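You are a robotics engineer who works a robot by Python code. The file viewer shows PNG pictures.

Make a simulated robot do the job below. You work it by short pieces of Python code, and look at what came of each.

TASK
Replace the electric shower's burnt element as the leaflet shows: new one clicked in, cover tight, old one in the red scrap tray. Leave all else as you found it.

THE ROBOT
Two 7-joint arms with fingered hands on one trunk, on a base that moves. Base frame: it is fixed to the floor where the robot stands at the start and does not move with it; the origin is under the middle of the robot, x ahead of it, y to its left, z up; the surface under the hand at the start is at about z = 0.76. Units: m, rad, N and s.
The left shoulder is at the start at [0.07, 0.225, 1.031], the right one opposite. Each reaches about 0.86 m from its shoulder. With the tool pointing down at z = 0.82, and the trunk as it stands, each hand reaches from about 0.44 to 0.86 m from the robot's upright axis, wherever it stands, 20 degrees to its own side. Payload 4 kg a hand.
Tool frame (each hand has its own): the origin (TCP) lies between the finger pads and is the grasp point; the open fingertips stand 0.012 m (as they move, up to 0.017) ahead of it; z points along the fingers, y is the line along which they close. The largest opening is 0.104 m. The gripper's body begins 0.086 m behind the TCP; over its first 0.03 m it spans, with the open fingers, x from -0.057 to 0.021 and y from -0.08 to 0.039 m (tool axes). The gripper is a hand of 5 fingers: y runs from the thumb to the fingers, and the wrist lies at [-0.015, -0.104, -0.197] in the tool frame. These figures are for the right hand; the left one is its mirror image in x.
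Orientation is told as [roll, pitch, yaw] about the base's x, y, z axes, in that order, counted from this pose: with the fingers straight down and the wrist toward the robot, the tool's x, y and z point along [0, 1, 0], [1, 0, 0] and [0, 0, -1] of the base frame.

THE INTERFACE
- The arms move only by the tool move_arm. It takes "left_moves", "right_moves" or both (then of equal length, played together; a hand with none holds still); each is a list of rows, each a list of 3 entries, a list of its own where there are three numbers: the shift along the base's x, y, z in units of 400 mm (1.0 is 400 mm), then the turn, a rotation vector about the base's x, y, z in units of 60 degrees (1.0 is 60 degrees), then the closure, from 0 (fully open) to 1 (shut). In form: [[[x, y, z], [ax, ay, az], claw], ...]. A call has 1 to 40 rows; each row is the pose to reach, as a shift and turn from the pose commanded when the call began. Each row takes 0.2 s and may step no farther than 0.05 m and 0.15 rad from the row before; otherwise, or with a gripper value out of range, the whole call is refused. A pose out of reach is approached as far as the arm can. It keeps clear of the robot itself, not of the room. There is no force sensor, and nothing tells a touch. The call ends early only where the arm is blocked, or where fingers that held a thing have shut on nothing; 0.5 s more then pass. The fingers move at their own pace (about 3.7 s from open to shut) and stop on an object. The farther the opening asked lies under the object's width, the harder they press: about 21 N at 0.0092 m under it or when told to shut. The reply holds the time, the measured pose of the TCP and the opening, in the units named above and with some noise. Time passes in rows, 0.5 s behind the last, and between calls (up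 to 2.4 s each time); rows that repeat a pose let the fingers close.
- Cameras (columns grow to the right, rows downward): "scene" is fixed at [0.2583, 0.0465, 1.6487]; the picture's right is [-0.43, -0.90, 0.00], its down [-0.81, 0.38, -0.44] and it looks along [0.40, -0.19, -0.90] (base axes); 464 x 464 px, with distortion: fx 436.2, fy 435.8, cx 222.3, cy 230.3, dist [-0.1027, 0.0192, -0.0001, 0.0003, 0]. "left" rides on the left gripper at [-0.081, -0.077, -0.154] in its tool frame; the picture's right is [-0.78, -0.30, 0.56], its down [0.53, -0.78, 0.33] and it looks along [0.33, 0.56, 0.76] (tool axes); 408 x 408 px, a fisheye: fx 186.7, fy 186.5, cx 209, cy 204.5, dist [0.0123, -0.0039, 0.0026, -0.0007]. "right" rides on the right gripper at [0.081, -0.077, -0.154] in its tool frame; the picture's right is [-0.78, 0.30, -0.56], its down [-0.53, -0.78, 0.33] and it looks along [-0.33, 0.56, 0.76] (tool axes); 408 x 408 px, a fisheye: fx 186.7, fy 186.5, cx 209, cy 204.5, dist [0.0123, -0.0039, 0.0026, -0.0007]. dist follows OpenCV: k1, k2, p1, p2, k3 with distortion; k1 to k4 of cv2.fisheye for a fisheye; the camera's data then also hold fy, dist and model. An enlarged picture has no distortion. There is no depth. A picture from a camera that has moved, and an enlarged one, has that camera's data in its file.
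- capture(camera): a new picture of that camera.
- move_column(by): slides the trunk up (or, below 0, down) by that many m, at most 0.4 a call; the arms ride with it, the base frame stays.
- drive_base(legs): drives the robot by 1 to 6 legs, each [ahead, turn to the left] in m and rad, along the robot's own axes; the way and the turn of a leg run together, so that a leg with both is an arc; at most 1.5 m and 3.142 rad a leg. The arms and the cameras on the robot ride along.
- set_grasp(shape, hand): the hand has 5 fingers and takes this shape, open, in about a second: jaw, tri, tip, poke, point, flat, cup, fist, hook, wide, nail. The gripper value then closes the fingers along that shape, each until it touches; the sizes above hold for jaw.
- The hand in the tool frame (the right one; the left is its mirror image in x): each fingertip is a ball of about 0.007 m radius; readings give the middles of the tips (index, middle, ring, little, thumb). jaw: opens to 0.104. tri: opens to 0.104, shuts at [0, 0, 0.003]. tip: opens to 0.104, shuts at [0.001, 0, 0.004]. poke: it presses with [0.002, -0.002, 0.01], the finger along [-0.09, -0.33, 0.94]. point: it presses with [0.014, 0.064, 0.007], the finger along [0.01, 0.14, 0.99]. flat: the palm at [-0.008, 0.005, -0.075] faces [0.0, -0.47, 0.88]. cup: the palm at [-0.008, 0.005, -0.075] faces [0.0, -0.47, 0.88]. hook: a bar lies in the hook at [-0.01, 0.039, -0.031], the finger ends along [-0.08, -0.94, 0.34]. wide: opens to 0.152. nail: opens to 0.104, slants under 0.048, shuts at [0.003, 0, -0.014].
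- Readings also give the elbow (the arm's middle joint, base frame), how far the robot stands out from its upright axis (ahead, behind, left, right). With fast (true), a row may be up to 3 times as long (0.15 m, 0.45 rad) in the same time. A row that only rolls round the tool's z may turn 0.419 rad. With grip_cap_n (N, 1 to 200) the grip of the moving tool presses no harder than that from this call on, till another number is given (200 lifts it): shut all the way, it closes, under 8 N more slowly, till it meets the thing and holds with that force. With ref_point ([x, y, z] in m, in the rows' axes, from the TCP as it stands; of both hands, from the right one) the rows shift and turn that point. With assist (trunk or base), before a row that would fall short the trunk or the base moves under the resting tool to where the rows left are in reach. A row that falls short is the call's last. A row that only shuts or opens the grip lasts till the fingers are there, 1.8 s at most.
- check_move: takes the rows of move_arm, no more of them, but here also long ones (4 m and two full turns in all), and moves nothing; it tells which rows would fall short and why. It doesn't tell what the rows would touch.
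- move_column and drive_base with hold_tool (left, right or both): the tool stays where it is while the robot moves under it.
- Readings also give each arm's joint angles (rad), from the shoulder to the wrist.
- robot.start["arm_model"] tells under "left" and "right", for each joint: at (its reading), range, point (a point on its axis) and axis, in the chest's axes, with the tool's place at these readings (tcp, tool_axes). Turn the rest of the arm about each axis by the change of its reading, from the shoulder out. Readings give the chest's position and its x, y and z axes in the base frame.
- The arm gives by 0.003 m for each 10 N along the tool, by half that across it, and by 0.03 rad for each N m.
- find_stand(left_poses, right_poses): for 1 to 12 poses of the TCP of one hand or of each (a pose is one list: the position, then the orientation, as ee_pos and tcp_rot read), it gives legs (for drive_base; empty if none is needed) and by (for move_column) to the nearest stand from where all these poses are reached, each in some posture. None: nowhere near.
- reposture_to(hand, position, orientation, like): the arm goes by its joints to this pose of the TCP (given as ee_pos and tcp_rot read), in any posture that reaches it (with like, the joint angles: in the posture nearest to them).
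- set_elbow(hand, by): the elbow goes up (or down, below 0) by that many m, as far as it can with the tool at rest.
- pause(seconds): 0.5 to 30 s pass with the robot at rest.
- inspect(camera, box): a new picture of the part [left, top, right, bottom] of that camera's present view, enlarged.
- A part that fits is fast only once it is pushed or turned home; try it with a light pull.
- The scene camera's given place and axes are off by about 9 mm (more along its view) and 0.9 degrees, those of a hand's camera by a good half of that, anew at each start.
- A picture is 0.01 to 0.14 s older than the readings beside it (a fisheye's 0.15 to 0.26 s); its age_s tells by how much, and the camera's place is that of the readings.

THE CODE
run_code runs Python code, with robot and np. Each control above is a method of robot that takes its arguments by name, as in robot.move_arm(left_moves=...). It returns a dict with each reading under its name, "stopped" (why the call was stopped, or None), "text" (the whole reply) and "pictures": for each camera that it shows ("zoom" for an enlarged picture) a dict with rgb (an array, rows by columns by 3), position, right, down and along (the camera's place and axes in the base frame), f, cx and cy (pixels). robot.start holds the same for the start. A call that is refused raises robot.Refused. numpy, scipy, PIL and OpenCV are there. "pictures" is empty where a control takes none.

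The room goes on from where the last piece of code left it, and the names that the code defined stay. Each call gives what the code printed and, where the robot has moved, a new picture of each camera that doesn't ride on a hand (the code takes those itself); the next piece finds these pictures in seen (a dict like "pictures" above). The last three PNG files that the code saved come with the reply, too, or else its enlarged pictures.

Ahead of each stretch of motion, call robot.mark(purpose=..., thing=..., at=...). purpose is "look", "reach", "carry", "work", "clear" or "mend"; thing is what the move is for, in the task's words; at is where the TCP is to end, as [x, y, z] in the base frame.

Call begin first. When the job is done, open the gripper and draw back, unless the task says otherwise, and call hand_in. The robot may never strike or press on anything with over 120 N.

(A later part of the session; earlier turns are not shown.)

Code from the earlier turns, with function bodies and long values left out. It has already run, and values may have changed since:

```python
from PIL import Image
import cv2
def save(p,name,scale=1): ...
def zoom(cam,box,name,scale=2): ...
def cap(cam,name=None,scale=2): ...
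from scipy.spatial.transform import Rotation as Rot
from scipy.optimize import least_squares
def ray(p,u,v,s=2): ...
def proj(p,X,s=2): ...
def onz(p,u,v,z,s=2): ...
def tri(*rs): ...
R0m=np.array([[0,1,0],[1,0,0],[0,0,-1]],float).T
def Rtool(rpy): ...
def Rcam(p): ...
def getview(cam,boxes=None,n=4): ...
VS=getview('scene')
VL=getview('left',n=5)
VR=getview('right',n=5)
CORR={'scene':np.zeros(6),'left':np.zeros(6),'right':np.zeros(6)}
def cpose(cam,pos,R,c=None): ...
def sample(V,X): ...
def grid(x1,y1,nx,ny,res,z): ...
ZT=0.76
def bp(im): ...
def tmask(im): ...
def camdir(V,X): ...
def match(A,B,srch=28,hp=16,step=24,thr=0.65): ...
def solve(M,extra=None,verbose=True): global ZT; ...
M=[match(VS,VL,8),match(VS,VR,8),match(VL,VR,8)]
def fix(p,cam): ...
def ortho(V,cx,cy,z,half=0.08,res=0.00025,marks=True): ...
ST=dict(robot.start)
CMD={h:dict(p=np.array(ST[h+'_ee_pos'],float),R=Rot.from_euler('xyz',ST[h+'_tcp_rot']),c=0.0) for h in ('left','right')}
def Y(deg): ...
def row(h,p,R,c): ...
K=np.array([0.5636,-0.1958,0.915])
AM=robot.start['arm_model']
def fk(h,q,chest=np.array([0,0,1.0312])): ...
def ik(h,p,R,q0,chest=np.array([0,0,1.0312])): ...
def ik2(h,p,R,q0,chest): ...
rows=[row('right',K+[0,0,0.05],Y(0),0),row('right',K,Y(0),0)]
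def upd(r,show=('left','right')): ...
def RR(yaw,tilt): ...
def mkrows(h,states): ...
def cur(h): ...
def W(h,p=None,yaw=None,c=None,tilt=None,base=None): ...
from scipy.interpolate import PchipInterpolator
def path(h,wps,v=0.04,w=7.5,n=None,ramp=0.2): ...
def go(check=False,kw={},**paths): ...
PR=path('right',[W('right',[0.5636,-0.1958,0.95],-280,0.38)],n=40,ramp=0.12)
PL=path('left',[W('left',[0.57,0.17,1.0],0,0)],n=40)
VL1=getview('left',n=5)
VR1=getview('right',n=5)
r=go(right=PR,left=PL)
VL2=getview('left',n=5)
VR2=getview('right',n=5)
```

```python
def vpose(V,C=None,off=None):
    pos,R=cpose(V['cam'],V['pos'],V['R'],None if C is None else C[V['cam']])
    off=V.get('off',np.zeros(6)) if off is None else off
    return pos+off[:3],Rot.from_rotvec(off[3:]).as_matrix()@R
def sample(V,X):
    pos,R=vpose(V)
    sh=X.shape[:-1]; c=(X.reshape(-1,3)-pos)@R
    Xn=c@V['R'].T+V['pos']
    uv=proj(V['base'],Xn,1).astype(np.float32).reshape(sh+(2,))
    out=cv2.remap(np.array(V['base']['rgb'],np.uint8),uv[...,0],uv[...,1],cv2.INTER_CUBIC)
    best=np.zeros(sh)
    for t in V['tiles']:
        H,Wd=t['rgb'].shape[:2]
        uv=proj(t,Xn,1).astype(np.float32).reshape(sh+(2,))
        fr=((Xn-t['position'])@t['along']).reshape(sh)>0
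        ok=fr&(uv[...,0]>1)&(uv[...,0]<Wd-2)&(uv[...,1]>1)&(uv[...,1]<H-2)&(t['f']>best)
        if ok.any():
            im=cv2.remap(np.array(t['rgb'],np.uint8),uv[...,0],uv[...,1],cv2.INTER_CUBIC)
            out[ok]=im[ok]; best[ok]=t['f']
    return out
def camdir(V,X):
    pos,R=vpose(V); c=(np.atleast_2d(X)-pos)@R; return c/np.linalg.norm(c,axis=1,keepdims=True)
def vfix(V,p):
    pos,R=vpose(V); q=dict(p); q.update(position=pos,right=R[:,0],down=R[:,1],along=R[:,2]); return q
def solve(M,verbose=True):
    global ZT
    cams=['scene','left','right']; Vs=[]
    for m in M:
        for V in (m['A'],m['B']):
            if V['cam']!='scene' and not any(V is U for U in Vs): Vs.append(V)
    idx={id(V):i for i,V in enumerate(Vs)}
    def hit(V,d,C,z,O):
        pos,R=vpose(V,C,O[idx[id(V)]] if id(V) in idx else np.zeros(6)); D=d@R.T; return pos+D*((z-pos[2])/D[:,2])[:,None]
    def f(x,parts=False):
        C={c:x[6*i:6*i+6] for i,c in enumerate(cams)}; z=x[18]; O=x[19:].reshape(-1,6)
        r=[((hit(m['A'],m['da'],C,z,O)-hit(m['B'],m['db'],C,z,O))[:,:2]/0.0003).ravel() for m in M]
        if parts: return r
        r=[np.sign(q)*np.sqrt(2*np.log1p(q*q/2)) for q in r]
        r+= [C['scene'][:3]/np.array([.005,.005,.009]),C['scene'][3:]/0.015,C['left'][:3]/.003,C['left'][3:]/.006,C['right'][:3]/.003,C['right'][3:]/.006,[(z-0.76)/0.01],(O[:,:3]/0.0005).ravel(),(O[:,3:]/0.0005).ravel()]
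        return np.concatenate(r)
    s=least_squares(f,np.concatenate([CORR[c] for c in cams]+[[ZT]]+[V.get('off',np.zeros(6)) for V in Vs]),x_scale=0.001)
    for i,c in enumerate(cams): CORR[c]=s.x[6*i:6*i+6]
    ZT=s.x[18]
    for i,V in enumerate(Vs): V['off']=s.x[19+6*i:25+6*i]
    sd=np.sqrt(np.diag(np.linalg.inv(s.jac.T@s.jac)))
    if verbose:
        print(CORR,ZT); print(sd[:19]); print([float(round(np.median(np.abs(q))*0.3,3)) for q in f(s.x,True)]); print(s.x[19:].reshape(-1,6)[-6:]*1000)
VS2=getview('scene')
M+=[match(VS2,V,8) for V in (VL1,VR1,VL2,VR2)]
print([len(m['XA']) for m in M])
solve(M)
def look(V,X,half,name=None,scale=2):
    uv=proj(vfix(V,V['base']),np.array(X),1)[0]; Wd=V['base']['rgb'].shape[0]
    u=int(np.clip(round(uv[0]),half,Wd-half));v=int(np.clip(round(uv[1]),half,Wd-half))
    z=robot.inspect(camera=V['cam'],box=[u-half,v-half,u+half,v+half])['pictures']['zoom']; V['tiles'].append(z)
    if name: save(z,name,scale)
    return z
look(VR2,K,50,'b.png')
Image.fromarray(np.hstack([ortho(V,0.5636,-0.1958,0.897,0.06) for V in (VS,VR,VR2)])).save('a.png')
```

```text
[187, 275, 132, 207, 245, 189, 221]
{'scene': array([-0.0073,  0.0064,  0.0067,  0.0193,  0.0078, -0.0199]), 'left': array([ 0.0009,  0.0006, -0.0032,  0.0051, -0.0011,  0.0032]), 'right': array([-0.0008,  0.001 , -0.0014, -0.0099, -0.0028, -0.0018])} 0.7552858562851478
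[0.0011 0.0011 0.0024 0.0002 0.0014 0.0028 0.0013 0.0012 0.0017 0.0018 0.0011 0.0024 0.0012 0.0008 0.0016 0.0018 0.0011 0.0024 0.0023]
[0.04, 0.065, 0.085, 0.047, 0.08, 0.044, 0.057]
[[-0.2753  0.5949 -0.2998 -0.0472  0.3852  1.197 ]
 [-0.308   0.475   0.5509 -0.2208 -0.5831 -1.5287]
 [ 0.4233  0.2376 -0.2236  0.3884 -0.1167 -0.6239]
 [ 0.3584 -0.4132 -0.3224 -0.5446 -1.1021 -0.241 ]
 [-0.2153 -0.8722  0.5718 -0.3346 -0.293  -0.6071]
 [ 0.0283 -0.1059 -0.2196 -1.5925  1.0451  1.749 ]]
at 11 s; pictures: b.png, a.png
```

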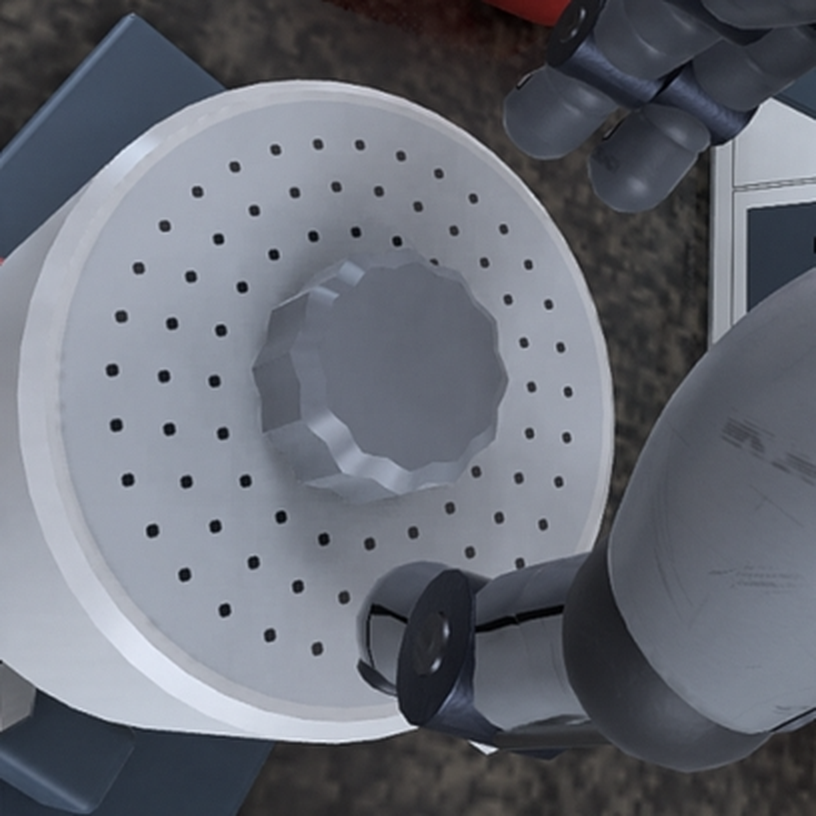

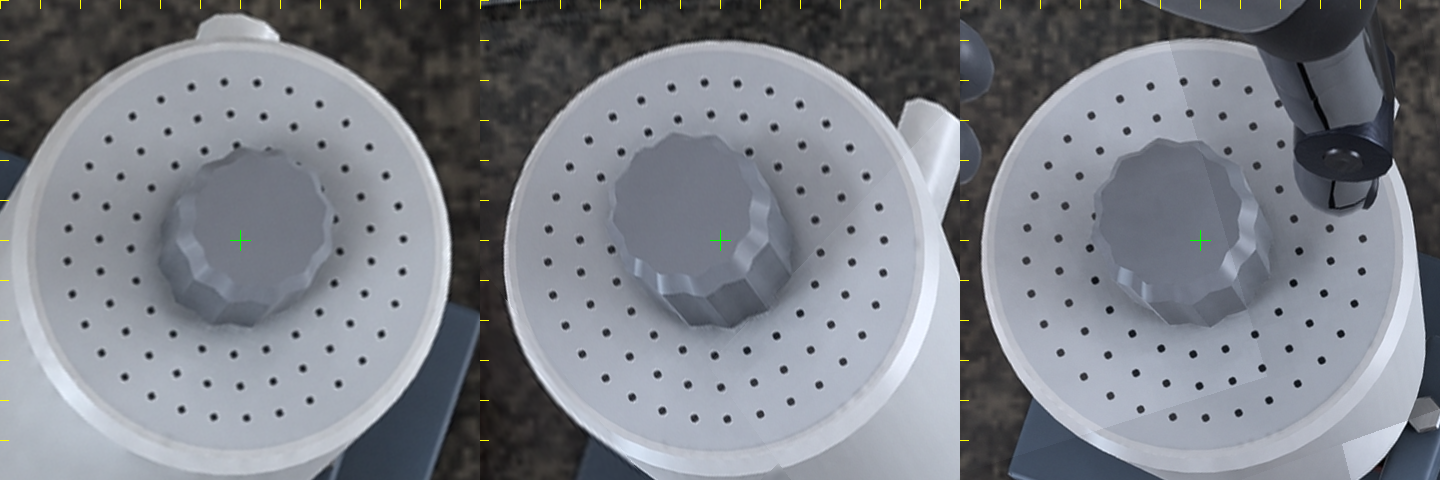

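```python
MOUNT={}
def mount(h):
    s=1 if h=='right' else -1
    return None
lst={'right':[(VR,[0.4881,-0.3898,1.0029],[0,0,0]),(VR1,[0.4882,-0.3902,1.1219],[0,0,0]),(VR2,[0.5641,-0.1953,0.9485],[0.004,0.002,1.396])],
 'left':[(VL,[0.5988,0.0721,0.9092],[.001,.002,0]),(VL1,[0.5985,0.0717,1.0281],[.001,.002,0]),(VL2,[0.5705,0.1688,0.9997],[.001,.002,0])]}
for h in lst:
    ps=[];Rs=[]
    for V,p,e in lst[h]:
        Rt=Rtool(e); ps.append(Rt.T@(V['pos']-p)); Rs.append(Rt.T@V['R']); print(h,ps[-1],Rot.from_matrix(Rs[-1]).as_rotvec())
    MOUNT[h]=(np.array([0.081*(1 if h=='right' else -1),-0.077,-0.1537]),Rot.from_matrix(Rs).mean().as_matrix())
def toolpose(V):
    mp,mR=MOUNT[V['cam']]; off=V.get('off',np.zeros(6)); Rt=Rot.from_rotvec(off[3:]).as_matrix()@V['R']@mR.T
    return V['pos']+off[:3]-Rt@mp,Rt
print(toolpose(VR2)[0])
def tips_overlay(V,z,tips,name,s=2):
    pt,Rt=toolpose(V); q=vfix(V,z); im=cv2.resize(np.array(z['rgb'],np.uint8),None,fx=s,fy=s,interpolation=cv2.INTER_CUBIC)
    for t in tips:
        X=pt+Rt@np.array(t); d=X-q['position']; d/=np.linalg.norm(d); a=np.cross(d,[0,0,1]);a/=np.linalg.norm(a);b=np.cross(d,a)
        th=np.linspace(0,2*np.pi,40); uv=proj(q,X+0.007*(np.outer(np.cos(th),a)+np.outer(np.sin(th),b)),s)
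        cv2.polylines(im,[np.round(uv).astype(np.int32)],True,(0,255,0),1)
    Image.fromarray(im).save(name)
tips_overlay(VR2,VR2['tiles'][-1],ST['right_fingertips'],'a.png')
```

```text
right [ 0.0803 -0.0769 -0.1535] [-0.673   0.671   2.5058]
right [ 0.0811 -0.078  -0.1554] [-0.6726  0.6712  2.5075]
right [ 0.0821 -0.0781 -0.156 ] [-0.6763  0.6721  2.5046]
left [-0.0823 -0.0773 -0.1533] [-0.6734 -0.6753 -2.5056]
left [-0.0817 -0.0778 -0.1545] [-0.6733 -0.6738 -2.5076]
left [-0.0797 -0.0775 -0.1528] [-0.6735 -0.6731 -2.5074]
[ 0.5628 -0.1962  0.9506]
at 11 s; pictures: a.png
```

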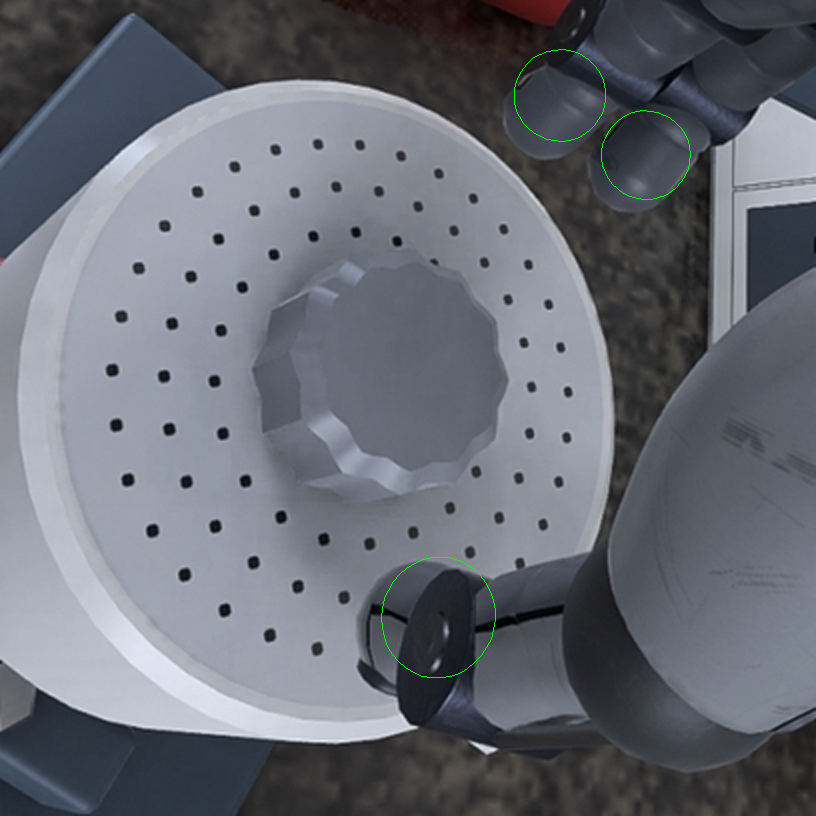

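```python
AX=np.array([0.5613,-0.1947])
robot.mark(purpose='reach',thing='shower cover knob',at=[*AX,0.9125])
P=path('right',[W('right',[*AX,0.9125],-280,0.45)],v=0.014)
last=P[-1].copy(); last[4]=1.0
r=go(right=np.vstack([P,last])); print(r['right_fingertips'])
VR3=getview('right',boxes=[]); look(VR3,[*AX,0.9],60,'a.png')
VS3=getview('scene',boxes=[]); look(VS3,[*AX,0.85],60,'b.png')
```

```text
t 14.5 stopped: None
  right [0.5616, -0.1951, 0.9135] [0.002, -0.004, 1.396] w 0.0302 cmd [ 0.5613 -0.1947  0.9125] -280.0 q [1.902, 0.778, -2.217, 1.497, -0.649, 0.822, 1.979]
[[0.0094, 0.0234, 0.0048], [-0.0092, 0.0217, 0.0035], [-0.0254, -0.0067, -0.0612], [-0.0366, -0.0076, -0.0669], [-0.0008, -0.023, 0.0028]]
at 14 s; pictures: scene, a.png, b.png
```

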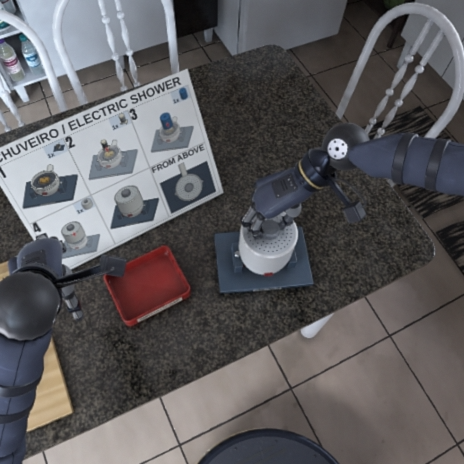

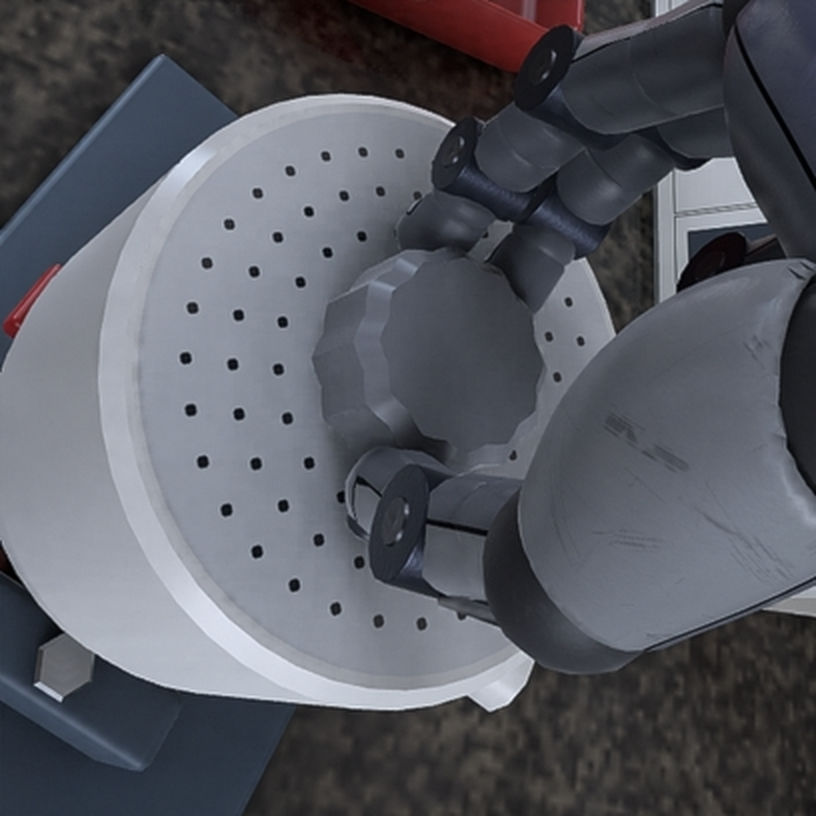

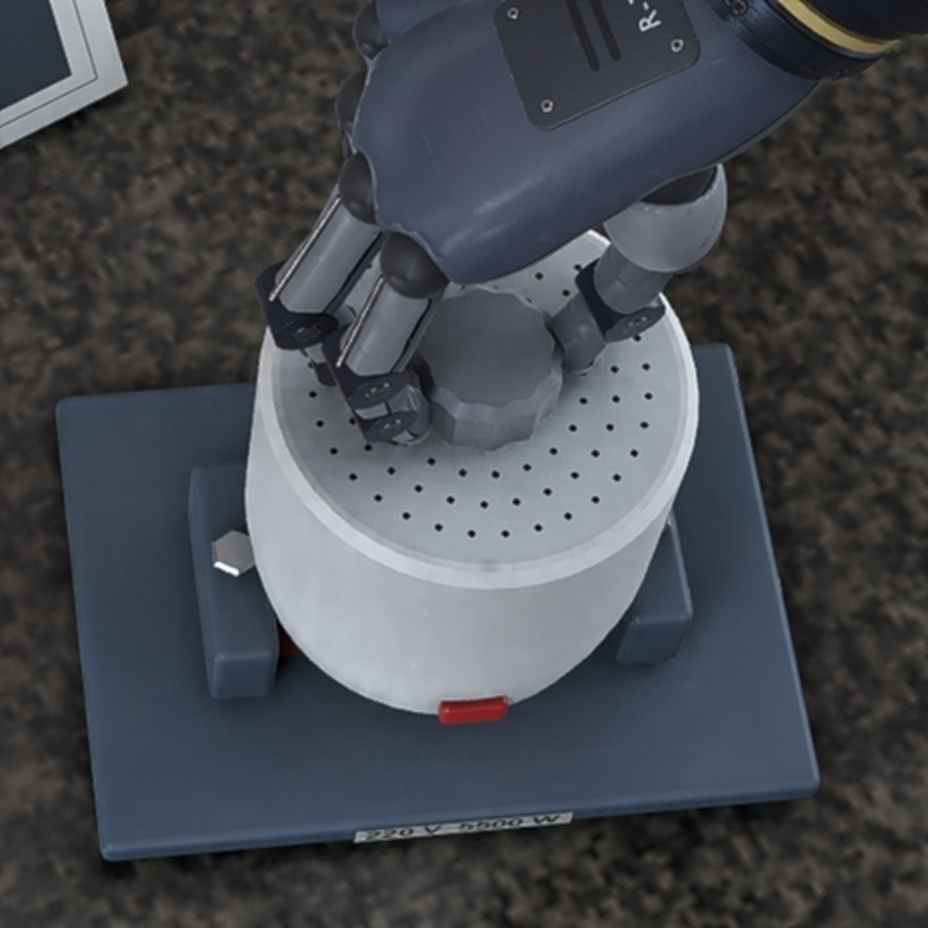

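```python
robot.mark(purpose='work',thing='shower cover',at=[*AX,0.913])
r=go(right=path('right',[W('right',[*AX,0.9128],-255)],w=6)); print(r['right_fingertips'])
VR4=getview('right',boxes=[]); look(VR4,[*AX,0.9],60,'a.png')
VS4=getview('scene',boxes=[]); look(VS4,[*AX,0.85],60,'b.png')
```

```text
t 16.0 stopped: None
  right [0.5635, -0.1934, 0.9132] [-0.006, -0.002, 1.815] w 0.0289 cmd [ 0.5613 -0.1947  0.9128] -255.0 q [1.791, 0.684, -2.089, 1.279, -0.602, 1.166, 1.585]
[[0.0094, 0.0234, 0.0048], [-0.0102, 0.0208, 0.0033], [-0.0255, -0.0049, -0.0647], [-0.0374, -0.0053, -0.0713], [0.0055, -0.0229, 0.0024]]
at 16 s; pictures: scene, a.png, b.png
```

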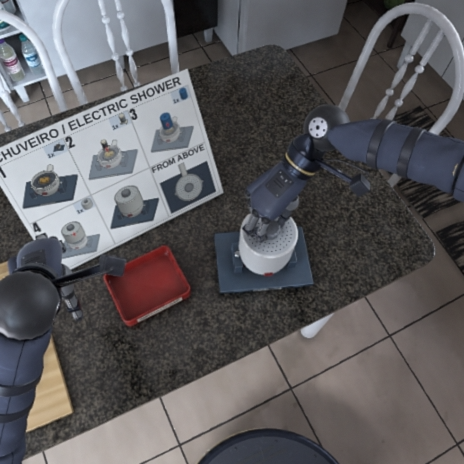

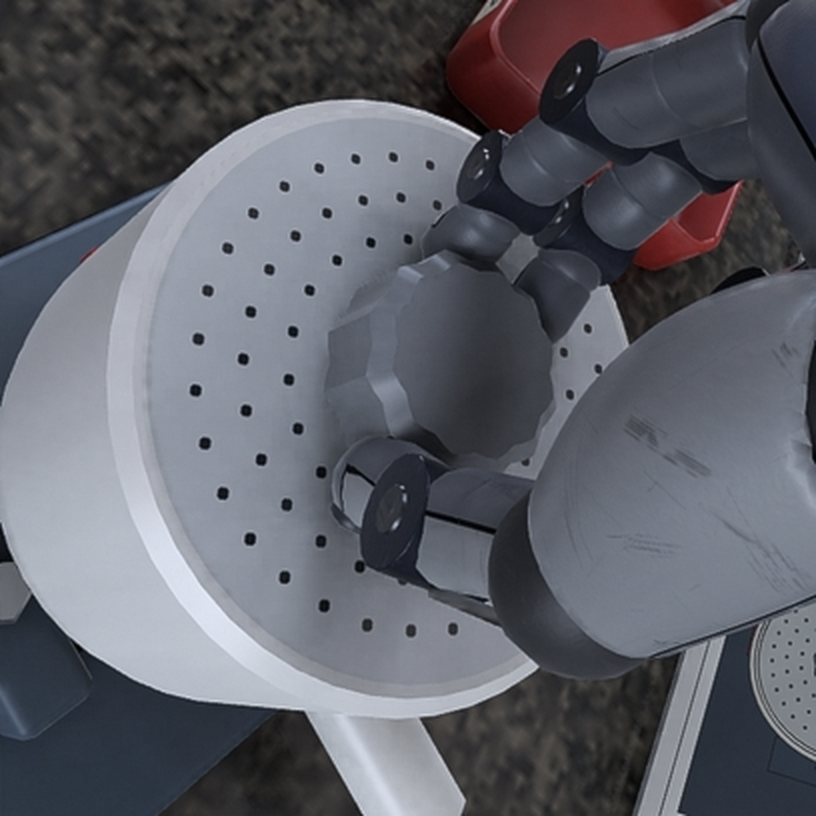

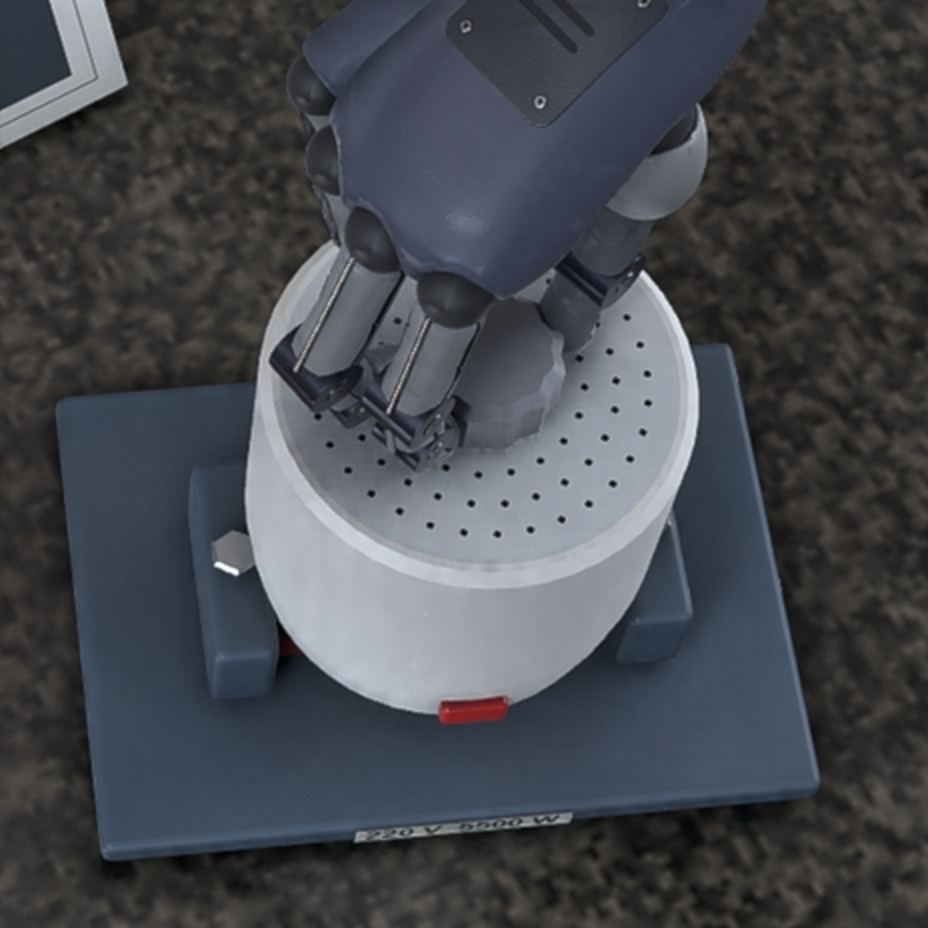

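```python
def dots(V,c,z,half=0.056,res=0.0002):
    n=int(2*half/res); im=sample(V,grid(c[0]+half,c[1]+half,n,n,res,z)); g=cv2.cvtColor(im,cv2.COLOR_RGB2GRAY).astype(np.float32)
    bg=cv2.medianBlur(g.astype(np.uint8),25).astype(np.float32); m=((g<0.62*bg)&(bg>70)).astype(np.uint8)
    k,lab,st,ce=cv2.connectedComponentsWithStats(m); out=[]
    for i in range(1,k):
        if 25<st[i,4]<110 and 5<=st[i,2]<=13 and 5<=st[i,3]<=13 and st[i,4]>0.55*st[i,2]*st[i,3]:
            out.append([c[0]+half-ce[i,1]*res,c[1]+half-ce[i,0]*res,z])
    return np.array(out)
D=dots(VS,AX,0.897); d=D[:,:2]-[0.5611,-0.1947]; rr=np.hypot(*d.T); an=np.arctan2(d[:,1],d[:,0])
RINGS=[]
for lo,hi in ((0.022,0.03),(0.03,0.038),(0.038,0.046)):
    k=(rr>lo)&(rr<hi); N=max(range(10,40),key=lambda N:abs(np.exp(1j*N*an[k]).mean())); ph=np.angle(np.exp(1j*N*an[k]).mean())/N
    print(k.sum(),rr[k].mean(),N,np.degrees(ph)); RINGS.append((rr[k].mean(),N,ph))
PAT=np.array([[r_*np.cos(ph+2*np.pi*i/N),r_*np.sin(ph+2*np.pi*i/N),0] for r_,N,ph in RINGS for i in range(N)])
from scipy.spatial import cKDTree
def coverfit(Vs,c,z,tilt=False):
    obs=[(vpose(V)[0],dots(V,c,z)) for V in Vs]; T=cKDTree(PAT[:,:2])
    def f(x):
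        R=(Rot.from_rotvec([x[4],x[5],0])*Rot.from_rotvec([0,0,x[3]])).as_matrix(); out=[]
        for o,D in obs:
            ol=(o-x[:3])@R; dl=(D-o)@R; P=(ol+dl*(-ol[2]/dl[:,2])[:,None])[:,:2]
            out.append((P-PAT[T.query(P)[1],:2]).ravel()*1000)
        return np.r_[np.concatenate(out),x[4:6]*(1 if tilt else 1000)]
    best=[]
    for a in np.radians(np.arange(-90,90,3)):
        s=least_squares(f,[c[0],c[1],z,a,0,0],loss='cauchy',f_scale=0.5,x_scale=[.001,.001,.001,.02,.02,.02],max_nfev=25); best.append((s.cost,s.x,np.median(np.abs(s.fun))))
    best.sort(key=lambda b:b[0]); x=best[0][1]
    print('cover',x[:3],'ang',round(np.degrees(x[3])%180,1),'tilt deg',np.degrees(x[4:6]).round(2),'res',round(best[0][2],3),[len(o[1]) for o in obs]); return x
coverfit([VS,VR,VR2],AX,0.897,True)
coverfit([VS3,VR3],AX,0.897,True)
coverfit([VS4,VR4],AX,0.897,True);coverfit([VS4],AX,0.897);coverfit([VR4],AX,0.897)
```

```text
17 0.026081347413364802 20 -0.74357497784627
26 0.034104015271633016 26 2.1222508153995303
32 0.04210775943045974 32 3.852647943191175
cover [ 0.5612 -0.1945  0.8969] ang 0.0 tilt deg [ 0.14 -0.11] res 0.13 [77, 73, 68]
cover [ 0.5606 -0.1938  0.8993] ang 0.0 tilt deg [-0.29  0.13] res 0.246 [44, 44]
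cover [ 0.5619 -0.1941  0.8987] ang 7.6 tilt deg [-0.1   0.59] res 0.168 [40, 44]
cover [ 0.5612 -0.1946  0.8969] ang 8.5 tilt deg [-0. -0.] res 0.041 [40]
cover [ 0.5623 -0.1938  0.8982] ang 7.3 tilt deg [-0.  0.] res 0.046 [44]
at 16 s; pictures: none, as the robot has not moved
```

```python
robot.mark(purpose='work',thing='shower cover',at=[*AX,0.913])
r=go(right=path('right',[W('right',[*AX,0.913],-210)],w=7.5)); print(r['right_fingertips'])
def chk(z=0.897,c=None):
    c=AX if c is None else c
    a=getview('right',boxes=[]); look(a,[*c,z],60,'a.png')
    b=getview('scene',boxes=[]); look(b,[*c,z-0.047],60,'b.png')
    for Vs in ([b],[a]):
        try: coverfit(Vs,c,z)
        except Exception as e: print('fit',e)
    return a,b
VR5,VS5=chk()
```

```text
t 17.8 stopped: None
  right [0.5608, -0.194, 0.9149] [-0.001, -0.006, 2.618] w 0.0282 cmd [ 0.5613 -0.1947  0.913 ] -210.0 q [1.689, 0.419, -2.021, 0.915, -0.707, 1.723, 0.927]
[[0.0093, 0.021, 0.0041], [-0.0089, 0.022, 0.0027], [-0.0255, -0.0049, -0.0647], [-0.0374, -0.0053, -0.0713], [-0.0015, -0.0234, 0.0033]]
cover [ 0.5611 -0.1946  0.8976] ang 70.9 tilt deg [0. 0.] res 0.049 [38]
cover [ 0.5629 -0.1932  0.8989] ang 72.1 tilt deg [0. 0.] res 0.039 [42]
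at 18 s; pictures: scene, a.png, b.png
```

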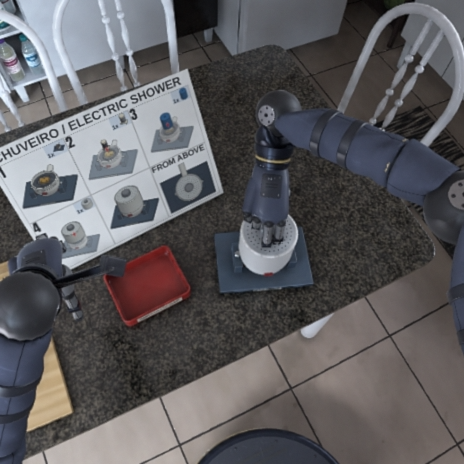

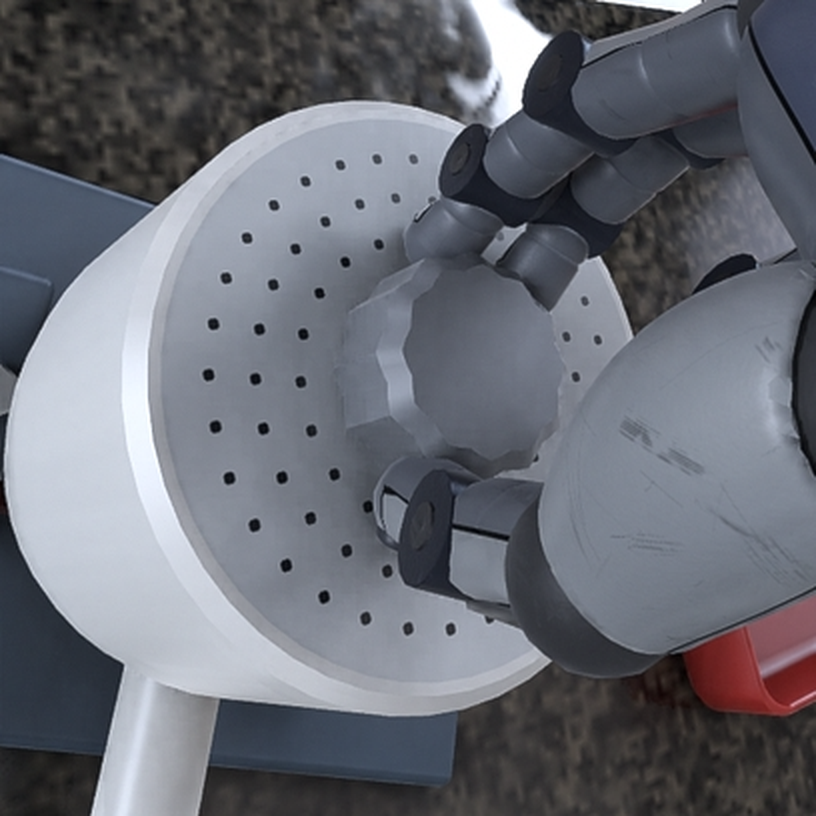

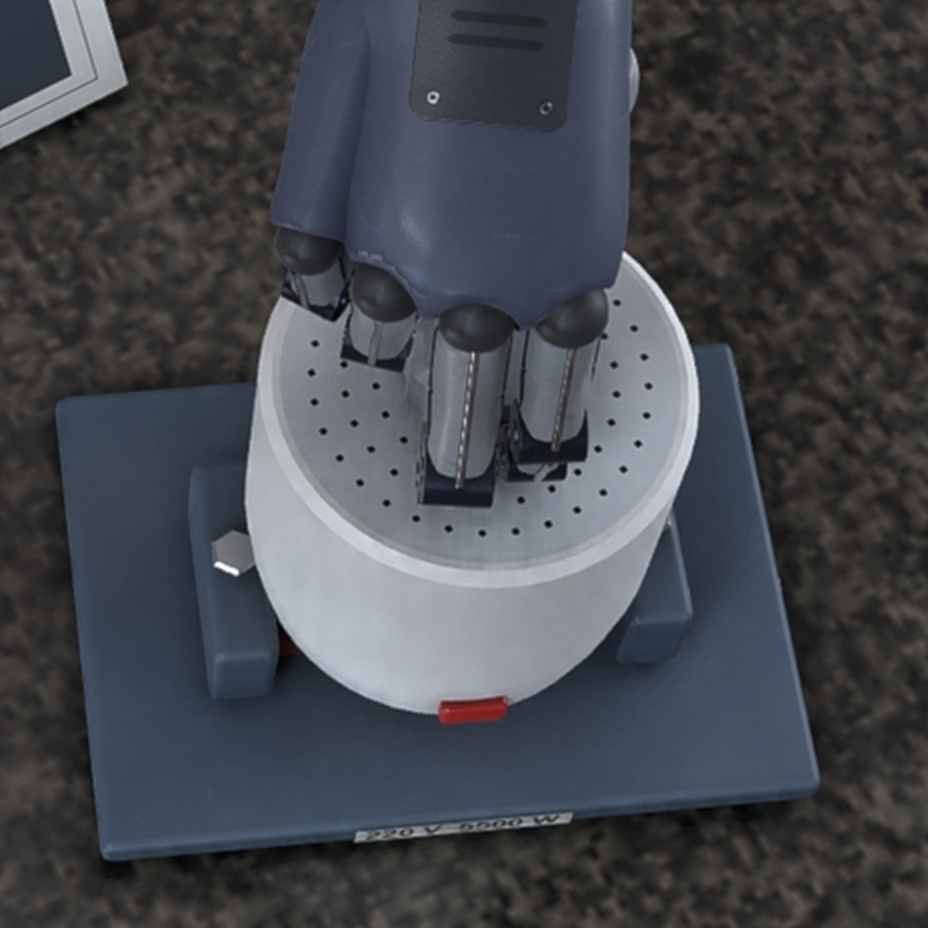

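```python
P=path('right',[W('right',[*AX,0.917],35)],n=36,ramp=0.1)
go(check=True,right=P)
robot.mark(purpose='work',thing='shower cover',at=[*AX,0.917])
r=go(right=P); print(r['right_fingertips']); print([l for l in r['text'].split('\n') if 'allow' in l])
VR6,VS6=chk(0.9)
```

```text
every row is in reach
right fingertips at the last pose, as now bent (base frame): [[0.573, -0.174, 0.913], [0.585, -0.189, 0.914], [0.572, -0.218, 0.983], [0.579, -0.228, 0.988], [0.544, -0.209, 0.914]]
t 25.2 stopped: None
  right [0.5598, -0.1931, 0.9171] [-0.001, -0.002, 0.61] w 0.0282 cmd [ 0.5613 -0.1947  0.917 ] 35.0 q [1.937, 0.901, -2.173, 1.85, -1.691, 0.6, -2.728]
[[0.0095, 0.0215, 0.0042], [-0.0093, 0.0212, 0.0033], [-0.0255, -0.0049, -0.0647], [-0.0374, -0.0053, -0.0713], [0.0011, -0.024, 0.0029]]
["right joints allow a turn about the tool's z of: [6.109, 0.0]"]
cover [ 0.5612 -0.1946  0.8995] ang 130.3 tilt deg [-0.  0.] res 0.049 [46]
cover [ 0.5604 -0.1939  0.8998] ang 130.0 tilt deg [0. 0.] res 0.052 [45]
at 25 s; pictures: scene, a.png, b.png
```

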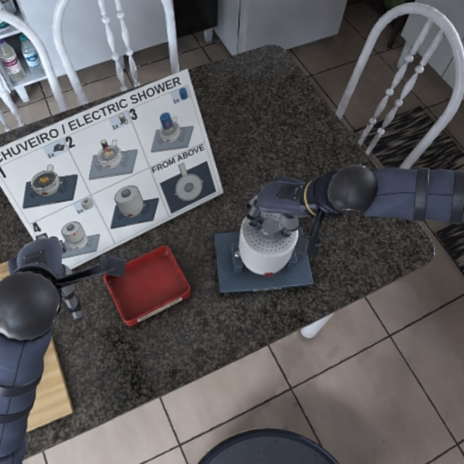

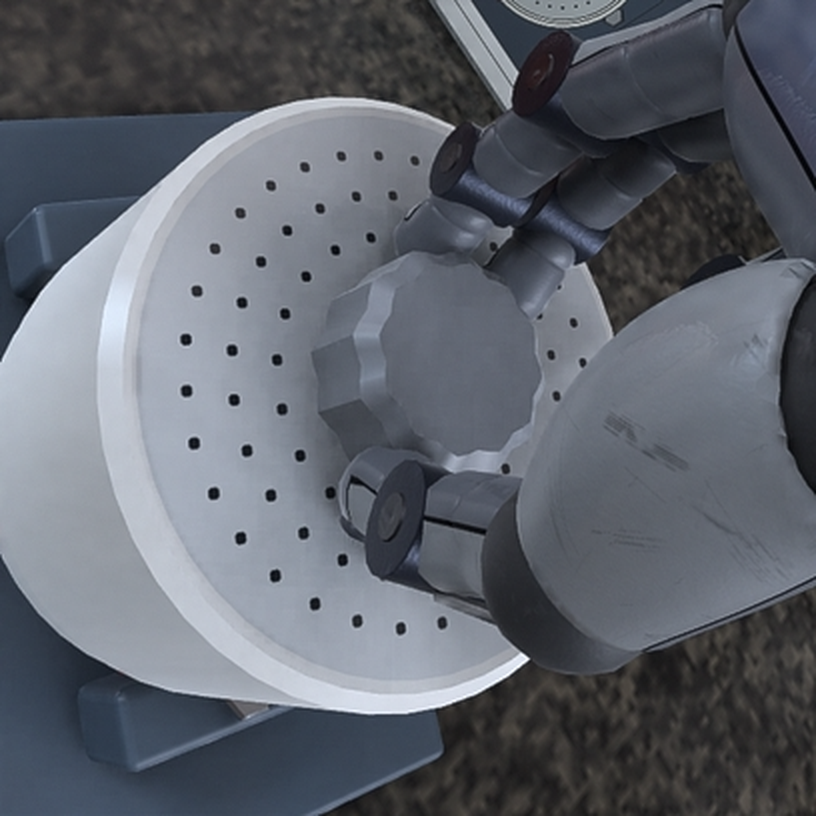

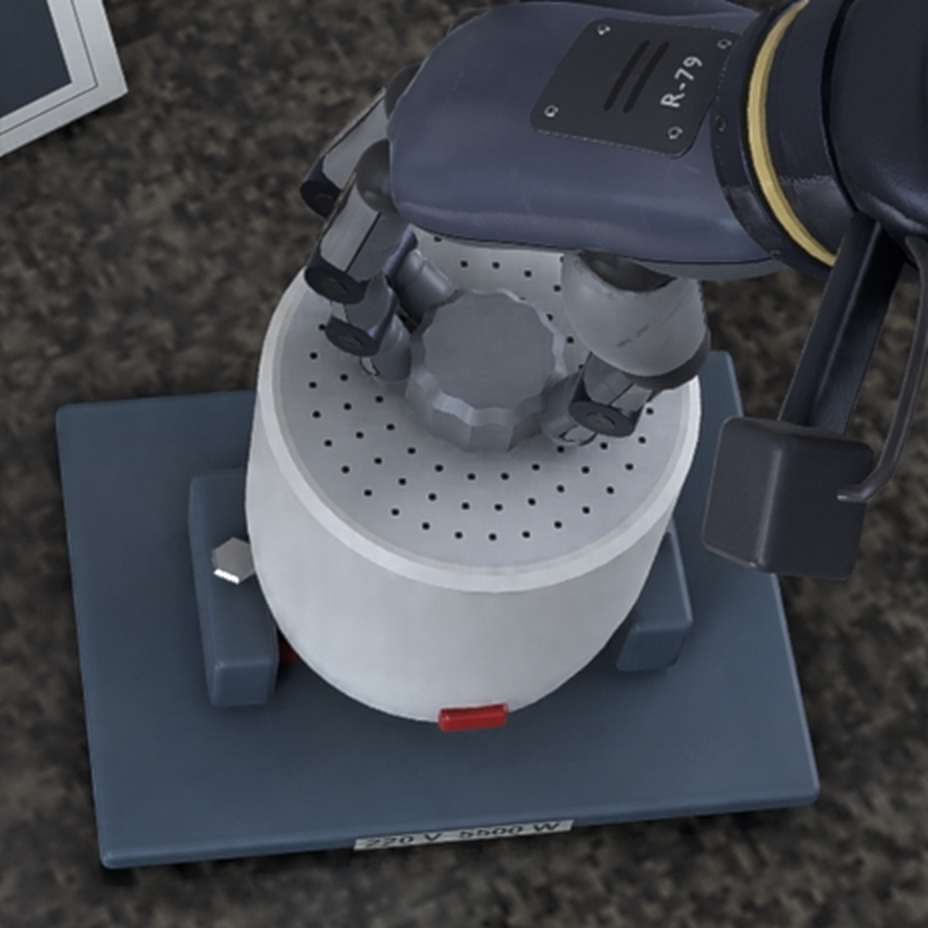

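```python
robot.mark(purpose='work',thing='shower cover',at=[*AX,0.920])
r=go(right=path('right',[W('right',[*AX,0.920])],n=1)); print(r['right_fingertips'])
VR7,VS7=chk(0.9)
```

```text
t 25.6 stopped: None
  right [0.5597, -0.1933, 0.9173] [0.001, 0.003, 0.608] w 0.0282 cmd [ 0.5613 -0.1947  0.92  ] 35.0 q [1.939, 0.901, -2.171, 1.848, -1.684, 0.604, -2.731]
[[0.0095, 0.0215, 0.0042], [-0.0093, 0.0212, 0.0033], [-0.0255, -0.0049, -0.0647], [-0.0374, -0.0053, -0.0713], [0.0012, -0.0227, 0.0032]]
cover [ 0.5612 -0.1946  0.8996] ang 130.3 tilt deg [-0.  0.] res 0.055 [47]
cover [ 0.5619 -0.195   0.8996] ang 130.5 tilt deg [0. 0.] res 0.048 [45]
at 26 s; pictures: scene, a.png, b.png
```

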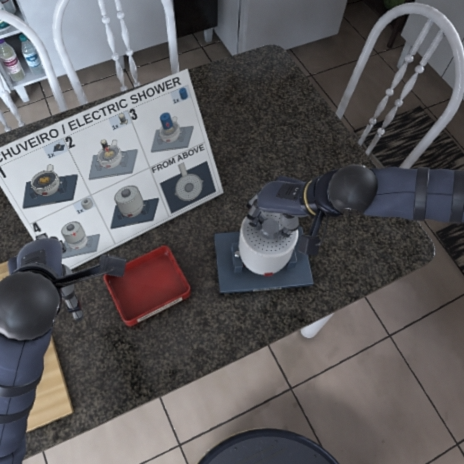

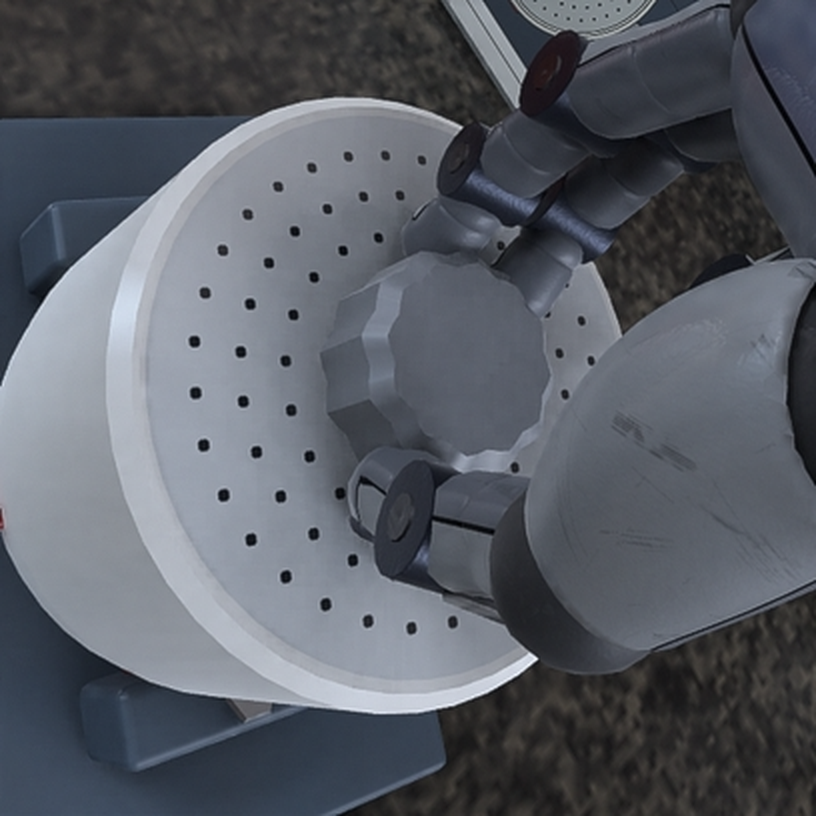

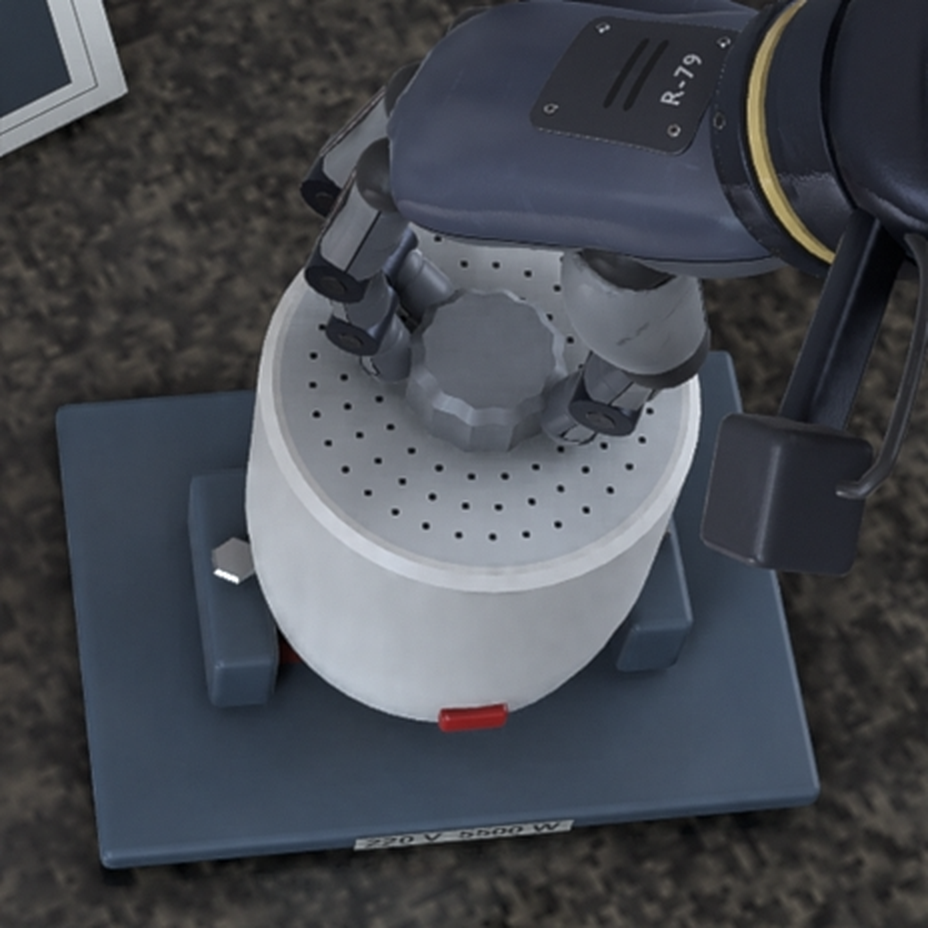

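```python
robot.mark(purpose='reach',thing='shower cover knob',at=[*AX,0.915])
s0=W('right',[*AX,0.918]); s1=W('right',c=0.40,base=s0)
t=(np.arange(25)+0.5)/25; sp=np.minimum(1,np.minimum(t,1-t)/0.15+0.15); u=np.cumsum(sp)/sp.sum()
S=[s0,s1]+[W('right',yaw=35-275*x,base=s1) for x in u]
S.append(W('right',[*AX,0.9152],base=S[-1])); S.append(W('right',c=1,base=S[-1]))
r=go(right=np.array(S)); print(r['right_fingertips'])
VR8,VS8=chk(0.9)
```

```text
t 34.6 stopped: None
  right [0.5605, -0.1942, 0.9158] [0.006, -0.003, 2.1] w 0.0286 cmd [ 0.5613 -0.1947  0.9152] -240.0 q [1.698, 0.611, -1.95, 1.133, -0.686, 1.424, 1.393]
[[0.009, 0.0216, 0.0054], [-0.009, 0.0216, 0.0044], [-0.0248, -0.0066, -0.0607], [-0.0362, -0.0084, -0.0658], [0.0002, -0.0233, 0.0032]]
cover [ 0.561  -0.1944  0.9   ] ang 130.3 tilt deg [0. 0.] res 0.052 [45]
cover [ 0.5619 -0.1934  0.8997] ang 130.5 tilt deg [-0.  0.] res 0.052 [42]
at 35 s; pictures: scene, a.png, b.png
```

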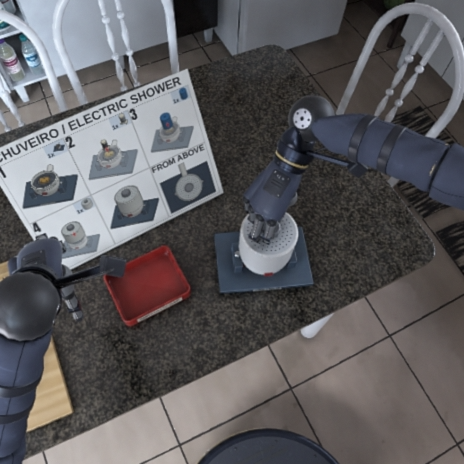

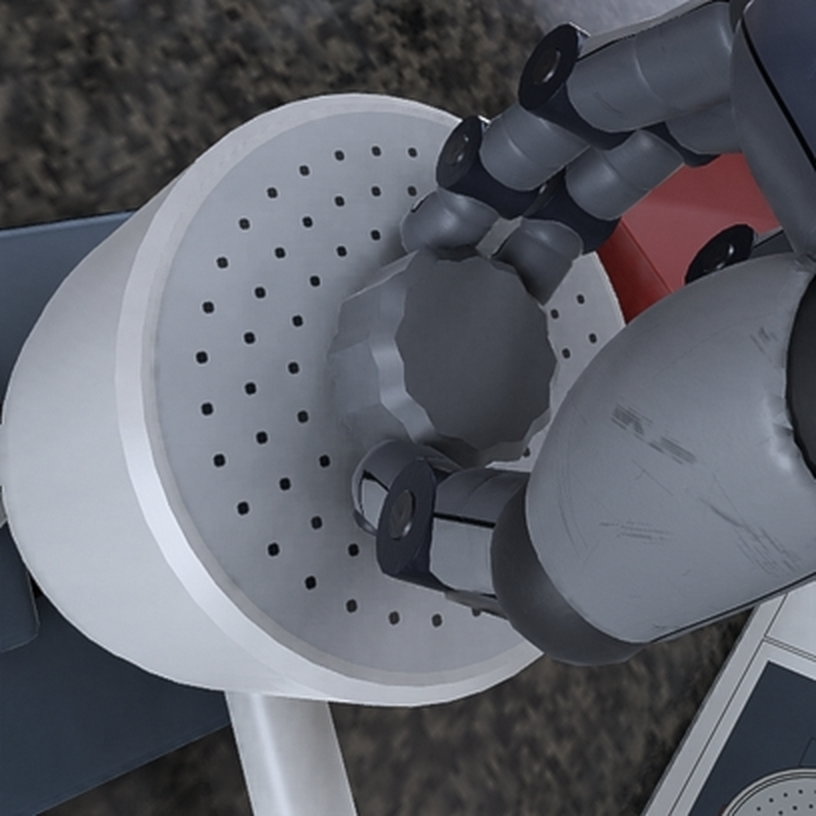

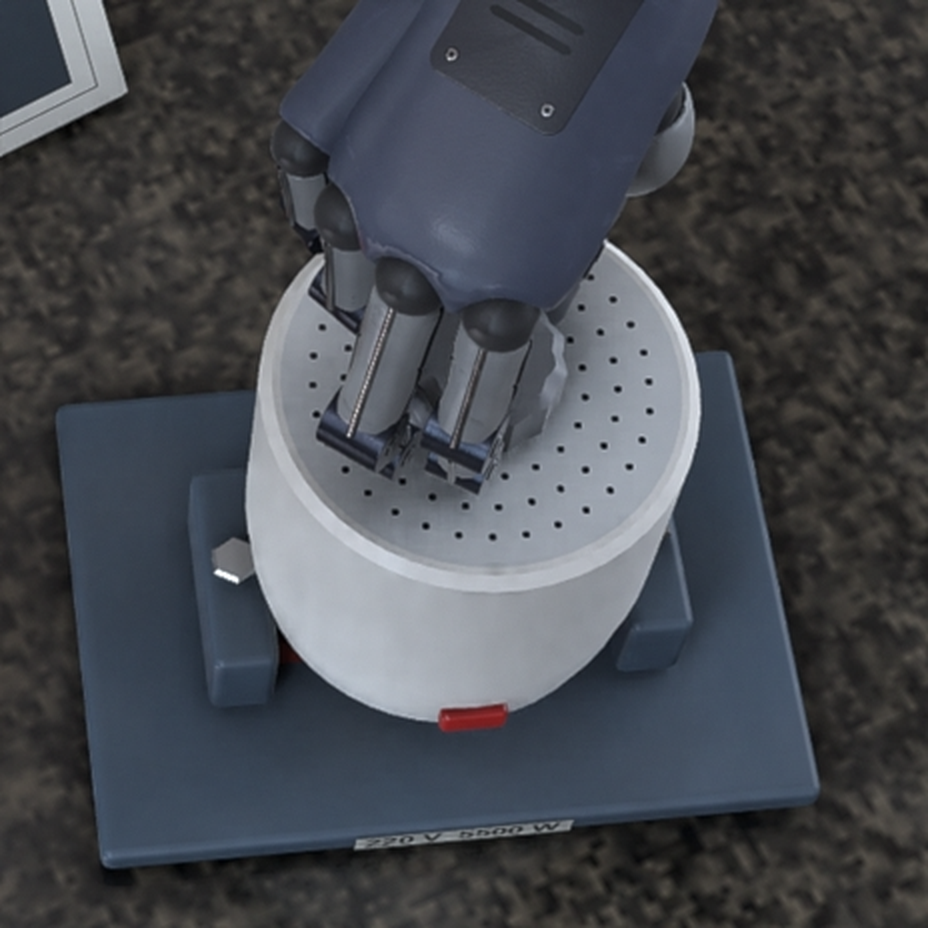

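```python
robot.mark(purpose='work',thing='shower cover',at=[*AX,0.9185])
P=path('right',[W('right',[*AX,0.9185],-90)],n=22,ramp=0.12)
r=go(right=P); print(r['right_fingertips'])
VR9,VS9=chk(0.902); coverfit([VR9,VS9],AX,0.902,True)
```

```text
t 39.3 stopped: None
  right [0.5624, -0.1942, 0.9172] [0.001, -0.005, -1.569] w 0.0273 cmd [ 0.5613 -0.1947  0.9185] -90.0 q [1.847, 0.356, -2.096, 1.497, -1.593, 1.742, -0.522]
[[0.0096, 0.0207, 0.0046], [-0.0092, 0.0208, 0.0041], [-0.0247, -0.005, -0.0661], [-0.0368, -0.0068, -0.0704], [-0.0004, -0.0242, 0.0027]]
cover [ 0.5613 -0.1947  0.9004] ang 98.2 tilt deg [-0.  0.] res 0.046 [35]
cover [ 0.5599 -0.1927  0.9006] ang 98.8 tilt deg [-0. -0.] res 0.051 [43]
cover [ 0.5601 -0.1929  0.9023] ang 98.7 tilt deg [1.28 3.01] res 0.303 [43, 35]
at 39 s; pictures: scene, a.png, b.png
```

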